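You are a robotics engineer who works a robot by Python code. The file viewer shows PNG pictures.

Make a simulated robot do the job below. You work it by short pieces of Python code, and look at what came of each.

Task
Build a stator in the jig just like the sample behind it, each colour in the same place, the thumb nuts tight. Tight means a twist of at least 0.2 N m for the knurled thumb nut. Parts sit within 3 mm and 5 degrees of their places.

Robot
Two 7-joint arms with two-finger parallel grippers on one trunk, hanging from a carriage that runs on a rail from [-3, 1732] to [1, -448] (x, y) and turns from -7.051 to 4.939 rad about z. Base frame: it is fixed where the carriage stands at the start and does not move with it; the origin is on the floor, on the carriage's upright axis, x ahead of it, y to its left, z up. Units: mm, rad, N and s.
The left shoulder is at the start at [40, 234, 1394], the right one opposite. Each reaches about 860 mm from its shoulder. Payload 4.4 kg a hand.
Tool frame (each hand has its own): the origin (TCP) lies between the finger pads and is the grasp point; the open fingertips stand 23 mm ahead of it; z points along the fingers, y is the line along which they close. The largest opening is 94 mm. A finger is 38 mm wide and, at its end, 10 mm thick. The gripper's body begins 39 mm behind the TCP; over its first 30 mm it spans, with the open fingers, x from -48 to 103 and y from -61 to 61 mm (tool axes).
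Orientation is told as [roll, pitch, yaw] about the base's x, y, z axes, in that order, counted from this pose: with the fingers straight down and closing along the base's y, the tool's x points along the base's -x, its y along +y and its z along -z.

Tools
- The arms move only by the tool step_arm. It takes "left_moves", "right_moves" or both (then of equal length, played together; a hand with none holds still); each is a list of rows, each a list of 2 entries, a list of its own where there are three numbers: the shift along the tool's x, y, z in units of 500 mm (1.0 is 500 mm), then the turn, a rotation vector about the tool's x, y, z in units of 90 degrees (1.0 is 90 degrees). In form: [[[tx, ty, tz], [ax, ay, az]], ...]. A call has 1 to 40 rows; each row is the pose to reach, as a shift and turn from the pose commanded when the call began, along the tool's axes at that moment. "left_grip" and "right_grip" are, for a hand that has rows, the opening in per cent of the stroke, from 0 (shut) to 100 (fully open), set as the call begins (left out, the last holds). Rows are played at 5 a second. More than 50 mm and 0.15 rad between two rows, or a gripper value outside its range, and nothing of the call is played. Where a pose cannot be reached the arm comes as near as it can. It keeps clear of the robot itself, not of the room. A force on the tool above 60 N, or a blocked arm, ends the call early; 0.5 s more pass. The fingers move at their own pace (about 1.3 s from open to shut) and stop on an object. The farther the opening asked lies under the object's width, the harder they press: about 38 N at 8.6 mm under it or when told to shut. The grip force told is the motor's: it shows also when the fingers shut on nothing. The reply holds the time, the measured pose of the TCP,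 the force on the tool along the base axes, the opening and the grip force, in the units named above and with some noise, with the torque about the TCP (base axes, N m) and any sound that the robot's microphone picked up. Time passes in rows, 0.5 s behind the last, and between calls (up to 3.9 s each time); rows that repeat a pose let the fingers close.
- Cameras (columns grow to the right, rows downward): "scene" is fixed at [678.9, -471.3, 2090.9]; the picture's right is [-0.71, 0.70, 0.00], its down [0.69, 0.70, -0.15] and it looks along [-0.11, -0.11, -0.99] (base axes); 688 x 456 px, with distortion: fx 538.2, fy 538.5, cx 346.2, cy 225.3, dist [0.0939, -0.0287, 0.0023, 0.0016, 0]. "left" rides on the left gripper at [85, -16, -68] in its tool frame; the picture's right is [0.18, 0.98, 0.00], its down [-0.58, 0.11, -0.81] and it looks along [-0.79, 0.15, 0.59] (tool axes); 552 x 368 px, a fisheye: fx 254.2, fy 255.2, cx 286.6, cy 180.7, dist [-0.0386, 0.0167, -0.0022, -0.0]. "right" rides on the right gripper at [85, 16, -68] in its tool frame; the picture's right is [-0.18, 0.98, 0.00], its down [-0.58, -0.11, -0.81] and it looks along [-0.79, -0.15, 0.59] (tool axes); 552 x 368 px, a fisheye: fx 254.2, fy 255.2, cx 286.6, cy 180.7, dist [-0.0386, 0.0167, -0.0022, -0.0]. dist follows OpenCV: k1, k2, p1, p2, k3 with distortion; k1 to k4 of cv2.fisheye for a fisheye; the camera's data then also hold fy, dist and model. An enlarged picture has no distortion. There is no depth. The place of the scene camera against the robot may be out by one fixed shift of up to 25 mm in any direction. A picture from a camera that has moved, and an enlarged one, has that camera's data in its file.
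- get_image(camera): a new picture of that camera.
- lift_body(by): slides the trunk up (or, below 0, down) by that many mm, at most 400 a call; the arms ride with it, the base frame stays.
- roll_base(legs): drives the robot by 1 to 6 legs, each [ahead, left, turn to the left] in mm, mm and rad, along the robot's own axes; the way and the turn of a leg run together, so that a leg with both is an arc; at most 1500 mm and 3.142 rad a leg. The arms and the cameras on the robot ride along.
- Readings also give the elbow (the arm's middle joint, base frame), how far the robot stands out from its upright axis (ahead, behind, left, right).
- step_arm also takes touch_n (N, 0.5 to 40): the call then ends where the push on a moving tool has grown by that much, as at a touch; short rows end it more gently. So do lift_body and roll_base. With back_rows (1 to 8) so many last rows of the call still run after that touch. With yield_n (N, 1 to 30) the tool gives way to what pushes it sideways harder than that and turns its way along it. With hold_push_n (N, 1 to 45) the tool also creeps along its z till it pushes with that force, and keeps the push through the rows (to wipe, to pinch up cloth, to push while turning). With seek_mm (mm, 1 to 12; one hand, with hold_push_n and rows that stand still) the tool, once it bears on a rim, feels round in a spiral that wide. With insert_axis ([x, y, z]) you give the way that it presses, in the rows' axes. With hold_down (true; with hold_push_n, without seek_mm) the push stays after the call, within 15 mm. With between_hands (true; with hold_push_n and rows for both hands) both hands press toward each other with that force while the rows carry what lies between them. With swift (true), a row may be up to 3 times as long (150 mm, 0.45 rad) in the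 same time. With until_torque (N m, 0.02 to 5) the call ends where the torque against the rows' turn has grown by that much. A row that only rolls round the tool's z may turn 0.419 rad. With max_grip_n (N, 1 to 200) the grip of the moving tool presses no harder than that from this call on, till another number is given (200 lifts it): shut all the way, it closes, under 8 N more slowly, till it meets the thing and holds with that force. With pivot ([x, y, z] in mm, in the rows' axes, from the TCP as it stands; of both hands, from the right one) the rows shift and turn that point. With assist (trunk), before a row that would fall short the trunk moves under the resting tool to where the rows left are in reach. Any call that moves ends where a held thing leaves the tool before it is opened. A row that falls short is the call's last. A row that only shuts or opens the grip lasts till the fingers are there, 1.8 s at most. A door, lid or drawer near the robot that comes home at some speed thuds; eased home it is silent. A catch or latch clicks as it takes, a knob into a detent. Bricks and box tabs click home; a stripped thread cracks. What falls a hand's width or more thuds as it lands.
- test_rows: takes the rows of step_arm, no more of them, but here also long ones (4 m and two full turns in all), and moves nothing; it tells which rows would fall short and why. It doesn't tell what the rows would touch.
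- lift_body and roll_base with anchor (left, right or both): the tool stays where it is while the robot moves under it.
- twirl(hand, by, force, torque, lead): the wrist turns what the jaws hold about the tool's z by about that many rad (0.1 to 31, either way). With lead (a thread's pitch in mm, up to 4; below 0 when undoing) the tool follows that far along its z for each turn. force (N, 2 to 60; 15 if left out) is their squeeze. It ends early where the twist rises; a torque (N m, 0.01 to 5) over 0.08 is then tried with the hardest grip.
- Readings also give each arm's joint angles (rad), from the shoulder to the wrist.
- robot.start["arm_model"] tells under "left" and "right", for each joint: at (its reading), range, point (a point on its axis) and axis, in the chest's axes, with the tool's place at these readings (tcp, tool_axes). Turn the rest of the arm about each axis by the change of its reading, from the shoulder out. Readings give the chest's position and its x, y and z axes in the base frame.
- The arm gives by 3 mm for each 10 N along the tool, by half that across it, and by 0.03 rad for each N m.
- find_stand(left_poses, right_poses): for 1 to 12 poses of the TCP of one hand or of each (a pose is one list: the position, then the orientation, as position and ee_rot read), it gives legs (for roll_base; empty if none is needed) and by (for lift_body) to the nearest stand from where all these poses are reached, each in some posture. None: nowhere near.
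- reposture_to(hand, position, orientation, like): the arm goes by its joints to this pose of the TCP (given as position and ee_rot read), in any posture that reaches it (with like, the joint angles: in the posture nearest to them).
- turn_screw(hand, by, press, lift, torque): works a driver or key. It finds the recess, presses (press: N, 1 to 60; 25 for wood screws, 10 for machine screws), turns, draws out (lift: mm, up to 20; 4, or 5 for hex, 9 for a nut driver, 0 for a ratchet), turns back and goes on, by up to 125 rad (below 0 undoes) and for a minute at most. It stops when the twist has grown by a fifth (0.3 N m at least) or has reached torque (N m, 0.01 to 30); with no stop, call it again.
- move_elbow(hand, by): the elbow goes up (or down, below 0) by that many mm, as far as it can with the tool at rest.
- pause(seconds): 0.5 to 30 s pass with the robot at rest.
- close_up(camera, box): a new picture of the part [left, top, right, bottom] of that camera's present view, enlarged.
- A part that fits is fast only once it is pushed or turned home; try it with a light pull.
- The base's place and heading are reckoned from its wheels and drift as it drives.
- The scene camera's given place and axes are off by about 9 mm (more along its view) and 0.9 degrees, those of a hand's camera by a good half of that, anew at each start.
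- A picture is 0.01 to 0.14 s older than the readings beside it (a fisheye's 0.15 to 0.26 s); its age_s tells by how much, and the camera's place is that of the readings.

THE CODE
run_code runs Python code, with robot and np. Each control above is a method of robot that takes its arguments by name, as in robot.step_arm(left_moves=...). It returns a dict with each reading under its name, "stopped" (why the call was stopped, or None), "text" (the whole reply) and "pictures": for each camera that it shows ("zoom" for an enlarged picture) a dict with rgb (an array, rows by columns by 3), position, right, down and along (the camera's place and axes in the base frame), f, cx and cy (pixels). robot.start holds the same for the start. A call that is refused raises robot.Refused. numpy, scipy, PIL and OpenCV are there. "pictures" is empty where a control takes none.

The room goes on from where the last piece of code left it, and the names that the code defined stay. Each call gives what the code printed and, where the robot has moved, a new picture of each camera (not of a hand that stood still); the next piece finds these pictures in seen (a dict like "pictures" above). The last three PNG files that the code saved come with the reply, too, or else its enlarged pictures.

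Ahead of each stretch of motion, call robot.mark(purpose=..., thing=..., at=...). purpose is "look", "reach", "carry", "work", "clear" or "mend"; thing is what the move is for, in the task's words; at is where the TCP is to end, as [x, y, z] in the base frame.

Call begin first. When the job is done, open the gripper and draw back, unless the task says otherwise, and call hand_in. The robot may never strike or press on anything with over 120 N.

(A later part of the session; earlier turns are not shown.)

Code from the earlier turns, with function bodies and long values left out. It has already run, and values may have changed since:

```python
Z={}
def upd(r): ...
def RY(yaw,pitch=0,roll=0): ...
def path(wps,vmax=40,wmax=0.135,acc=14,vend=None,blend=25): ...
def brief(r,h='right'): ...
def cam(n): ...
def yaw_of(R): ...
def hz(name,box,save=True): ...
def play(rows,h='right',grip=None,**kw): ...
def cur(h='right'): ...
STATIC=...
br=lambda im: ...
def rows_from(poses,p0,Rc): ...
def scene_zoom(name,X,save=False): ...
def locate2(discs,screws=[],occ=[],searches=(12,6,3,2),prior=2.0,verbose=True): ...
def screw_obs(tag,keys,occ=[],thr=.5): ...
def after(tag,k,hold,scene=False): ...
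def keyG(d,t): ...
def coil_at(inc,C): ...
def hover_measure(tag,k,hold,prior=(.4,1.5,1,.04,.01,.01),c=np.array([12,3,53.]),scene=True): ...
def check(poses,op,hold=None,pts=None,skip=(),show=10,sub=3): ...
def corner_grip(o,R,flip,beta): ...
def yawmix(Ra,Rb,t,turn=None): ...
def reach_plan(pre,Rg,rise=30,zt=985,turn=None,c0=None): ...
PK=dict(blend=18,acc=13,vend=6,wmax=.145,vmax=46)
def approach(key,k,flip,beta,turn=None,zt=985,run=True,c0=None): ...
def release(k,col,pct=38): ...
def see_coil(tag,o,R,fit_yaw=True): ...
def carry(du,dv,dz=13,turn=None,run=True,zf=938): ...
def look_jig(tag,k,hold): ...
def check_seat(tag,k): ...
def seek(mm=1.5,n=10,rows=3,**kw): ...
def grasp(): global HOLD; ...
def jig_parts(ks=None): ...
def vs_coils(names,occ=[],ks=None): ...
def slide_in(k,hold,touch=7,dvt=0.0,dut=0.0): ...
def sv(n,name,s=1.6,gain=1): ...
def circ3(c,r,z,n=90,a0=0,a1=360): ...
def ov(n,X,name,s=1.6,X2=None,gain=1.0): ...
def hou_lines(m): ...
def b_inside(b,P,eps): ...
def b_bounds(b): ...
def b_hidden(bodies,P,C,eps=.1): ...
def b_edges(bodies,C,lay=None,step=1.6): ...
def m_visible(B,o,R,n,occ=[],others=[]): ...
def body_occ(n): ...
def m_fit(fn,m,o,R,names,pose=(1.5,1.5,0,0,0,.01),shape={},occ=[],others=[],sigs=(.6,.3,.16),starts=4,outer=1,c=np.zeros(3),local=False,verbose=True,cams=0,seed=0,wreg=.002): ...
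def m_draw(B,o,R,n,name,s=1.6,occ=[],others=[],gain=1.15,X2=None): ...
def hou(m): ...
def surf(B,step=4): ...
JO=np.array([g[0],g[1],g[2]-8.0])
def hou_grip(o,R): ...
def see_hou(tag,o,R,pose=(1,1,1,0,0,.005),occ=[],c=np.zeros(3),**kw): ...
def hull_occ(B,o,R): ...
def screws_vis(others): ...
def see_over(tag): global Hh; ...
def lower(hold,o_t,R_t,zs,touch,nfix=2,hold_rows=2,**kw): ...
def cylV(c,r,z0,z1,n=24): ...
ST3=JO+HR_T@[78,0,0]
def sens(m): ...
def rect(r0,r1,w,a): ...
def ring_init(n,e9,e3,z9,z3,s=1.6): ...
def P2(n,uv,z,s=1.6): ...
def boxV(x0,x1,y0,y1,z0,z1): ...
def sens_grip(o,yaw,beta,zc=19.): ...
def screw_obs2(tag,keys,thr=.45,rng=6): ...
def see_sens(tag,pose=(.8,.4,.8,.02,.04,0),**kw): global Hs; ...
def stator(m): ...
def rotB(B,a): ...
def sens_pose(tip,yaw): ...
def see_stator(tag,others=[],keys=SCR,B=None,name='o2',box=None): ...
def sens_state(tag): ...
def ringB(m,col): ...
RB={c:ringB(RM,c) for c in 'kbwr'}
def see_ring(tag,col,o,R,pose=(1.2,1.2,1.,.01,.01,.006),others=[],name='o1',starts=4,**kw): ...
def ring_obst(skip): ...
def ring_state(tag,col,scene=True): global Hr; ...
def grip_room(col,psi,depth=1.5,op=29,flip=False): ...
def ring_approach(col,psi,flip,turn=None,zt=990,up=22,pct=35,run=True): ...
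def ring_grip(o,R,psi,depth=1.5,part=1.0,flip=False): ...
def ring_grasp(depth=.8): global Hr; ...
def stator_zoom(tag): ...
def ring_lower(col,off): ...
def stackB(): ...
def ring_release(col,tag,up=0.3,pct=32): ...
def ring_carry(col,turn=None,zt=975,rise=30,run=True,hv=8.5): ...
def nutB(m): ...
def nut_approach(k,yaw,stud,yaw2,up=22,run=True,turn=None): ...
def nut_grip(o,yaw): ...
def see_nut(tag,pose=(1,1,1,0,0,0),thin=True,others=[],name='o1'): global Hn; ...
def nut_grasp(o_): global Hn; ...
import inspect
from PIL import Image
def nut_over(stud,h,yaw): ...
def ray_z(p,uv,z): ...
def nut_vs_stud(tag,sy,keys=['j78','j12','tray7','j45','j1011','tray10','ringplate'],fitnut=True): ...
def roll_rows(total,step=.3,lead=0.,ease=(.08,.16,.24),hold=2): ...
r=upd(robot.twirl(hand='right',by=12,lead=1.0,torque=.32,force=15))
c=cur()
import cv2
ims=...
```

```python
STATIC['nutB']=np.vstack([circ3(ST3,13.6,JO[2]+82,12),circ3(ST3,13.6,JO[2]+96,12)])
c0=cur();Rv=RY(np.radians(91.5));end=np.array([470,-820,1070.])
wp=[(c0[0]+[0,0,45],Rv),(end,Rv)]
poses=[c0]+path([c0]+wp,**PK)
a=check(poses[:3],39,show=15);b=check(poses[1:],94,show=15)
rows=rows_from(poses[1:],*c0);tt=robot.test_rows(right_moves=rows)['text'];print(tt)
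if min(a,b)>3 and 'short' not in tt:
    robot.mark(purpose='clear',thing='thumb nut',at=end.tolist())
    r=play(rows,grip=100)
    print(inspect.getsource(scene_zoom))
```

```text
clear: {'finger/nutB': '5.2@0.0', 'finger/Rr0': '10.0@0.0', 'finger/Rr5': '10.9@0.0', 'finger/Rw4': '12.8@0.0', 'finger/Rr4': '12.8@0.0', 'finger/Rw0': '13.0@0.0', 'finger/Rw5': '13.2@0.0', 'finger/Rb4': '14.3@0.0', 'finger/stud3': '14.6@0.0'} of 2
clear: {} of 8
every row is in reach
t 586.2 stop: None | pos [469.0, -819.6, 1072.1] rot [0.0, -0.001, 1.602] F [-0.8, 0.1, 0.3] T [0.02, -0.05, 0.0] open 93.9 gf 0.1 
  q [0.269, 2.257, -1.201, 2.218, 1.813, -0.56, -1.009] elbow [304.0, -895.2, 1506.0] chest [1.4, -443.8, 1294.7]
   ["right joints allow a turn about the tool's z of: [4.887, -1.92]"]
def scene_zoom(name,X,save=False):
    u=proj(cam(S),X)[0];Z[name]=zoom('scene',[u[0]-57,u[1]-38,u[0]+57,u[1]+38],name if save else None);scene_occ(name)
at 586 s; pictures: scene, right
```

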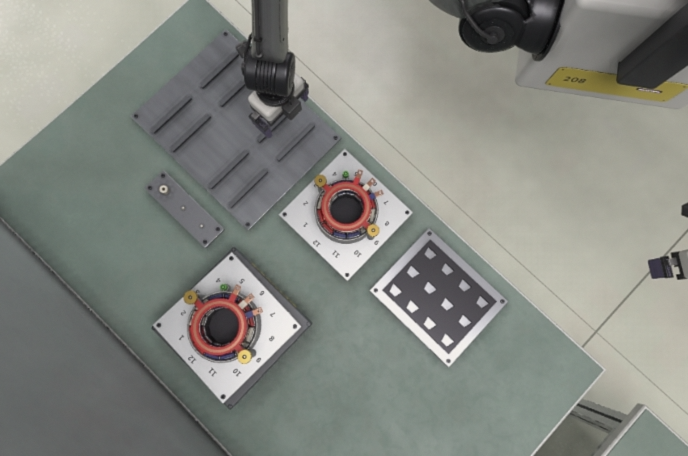

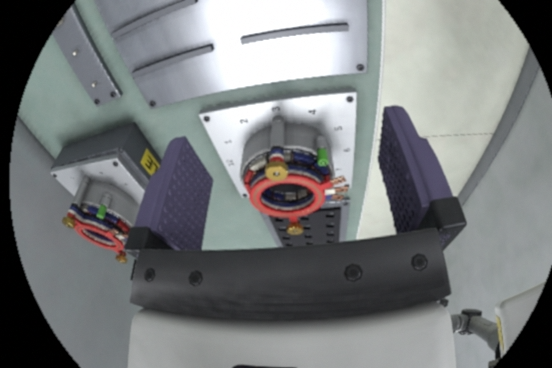

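```python
def cu(camn,box):
    r=robot.close_up(camera=camn,box=[int(b) for b in box]);return r['pictures']['zoom']['rgb']
a=cu('scene',[296,156,396,256]);b=cu('scene',[170,271,280,381]);print(a.shape,b.shape)
Image.fromarray(np.hstack([cv2.resize(a,(800,800),interpolation=cv2.INTER_CUBIC),cv2.resize(b,(800,800),interpolation=cv2.INTER_CUBIC)])).save('o1.png')
a=cu('right',[228,104,360,240]);b=cu('right',[50,170,150,270])
Image.fromarray(np.hstack([cv2.resize(a[::-1,::-1],(800,800),interpolation=cv2.INTER_CUBIC),cv2.resize(b[::-1,::-1],(800,800),interpolation=cv2.INTER_CUBIC)])).save('o2.png')
a=cu('scene',[120,20,530,420]);Image.fromarray(cv2.resize(a,None,fx=1.6,fy=1.6,interpolation=cv2.INTER_CUBIC)).save('o3.png')
```

```text
(452, 688, 3) (452, 688, 3)
at 586 s; pictures: o1.png, o2.png, o3.png
```

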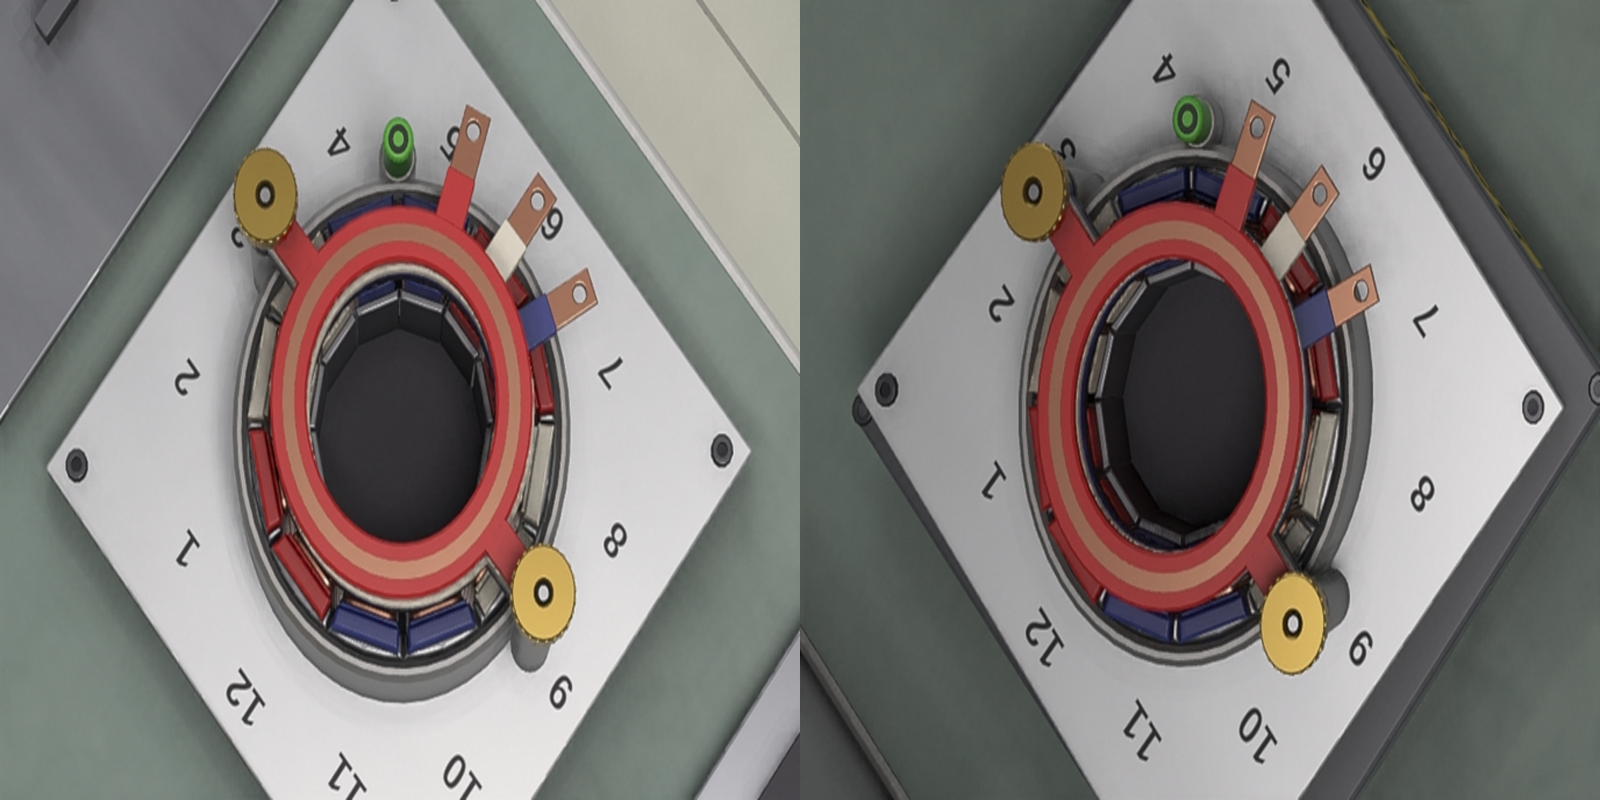

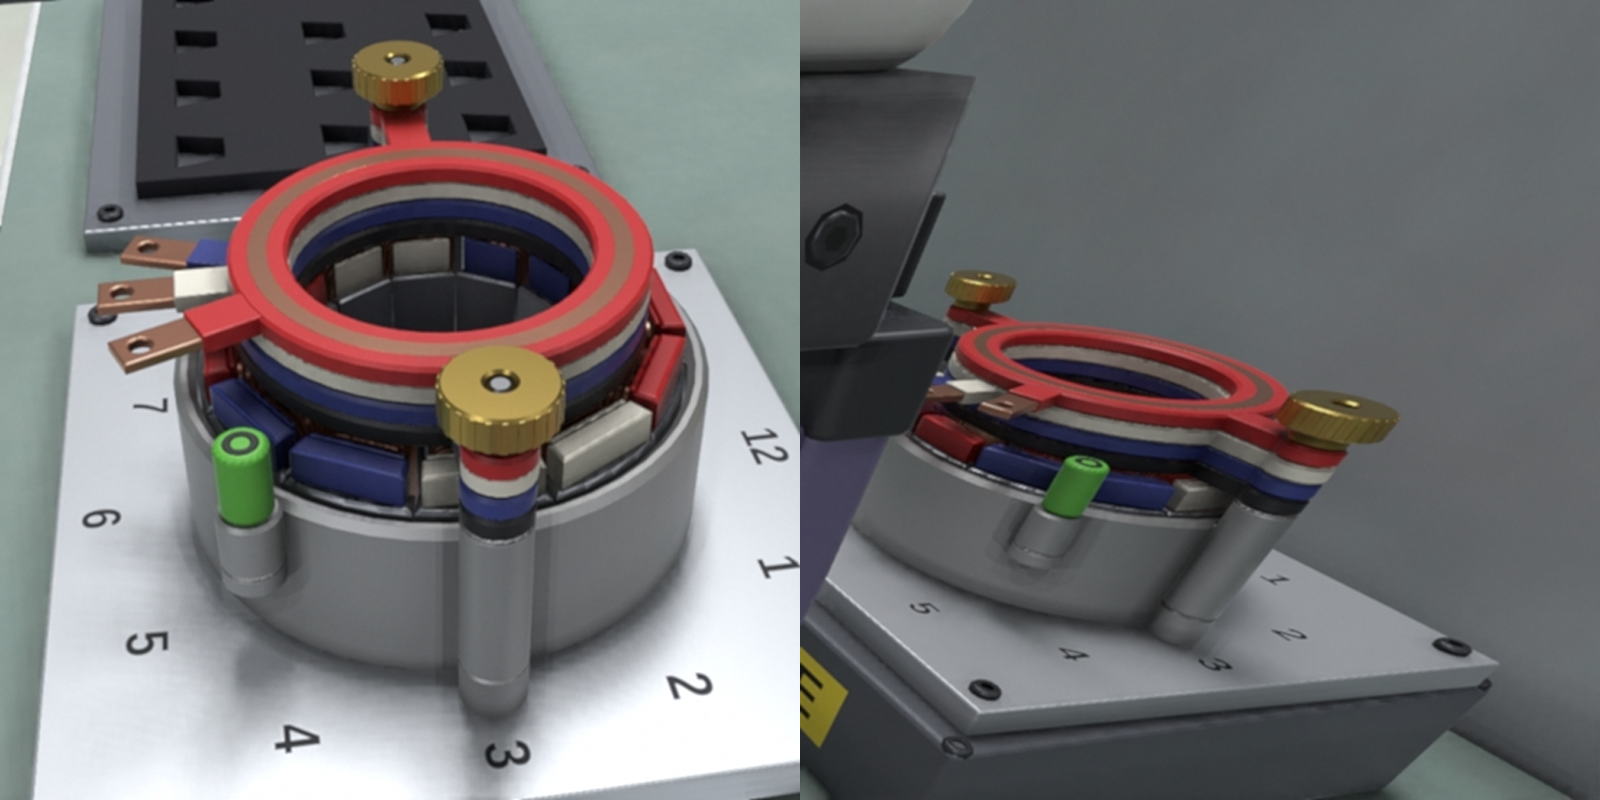

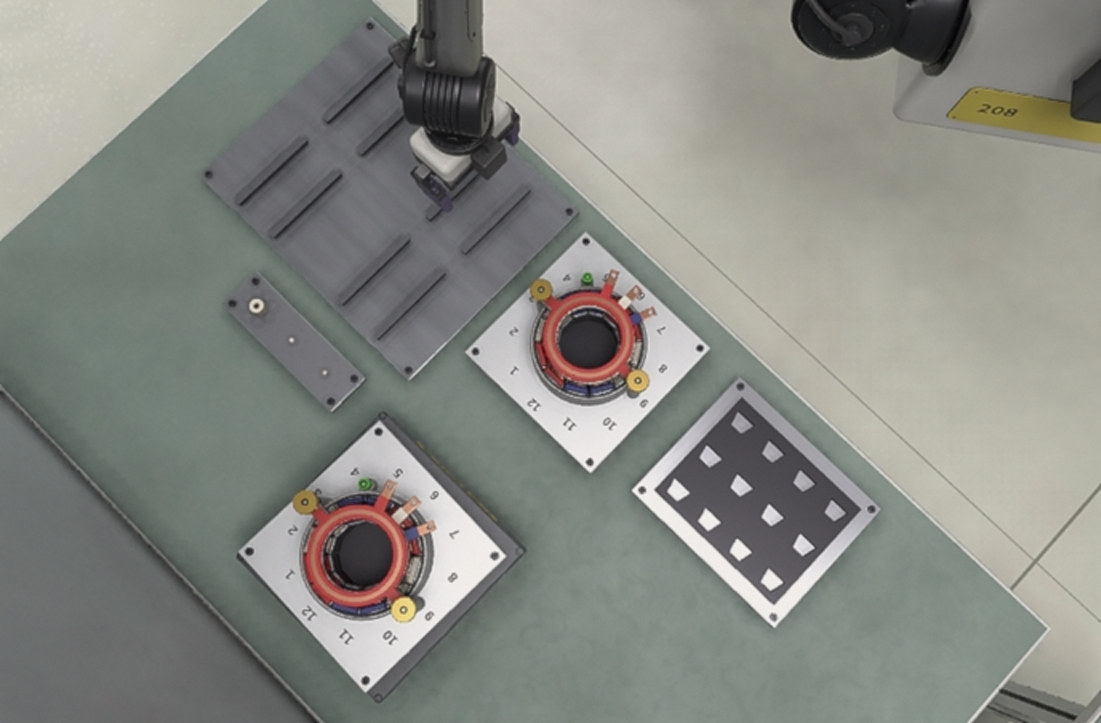

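Request:
hand_in()

```text
Handed in.
```

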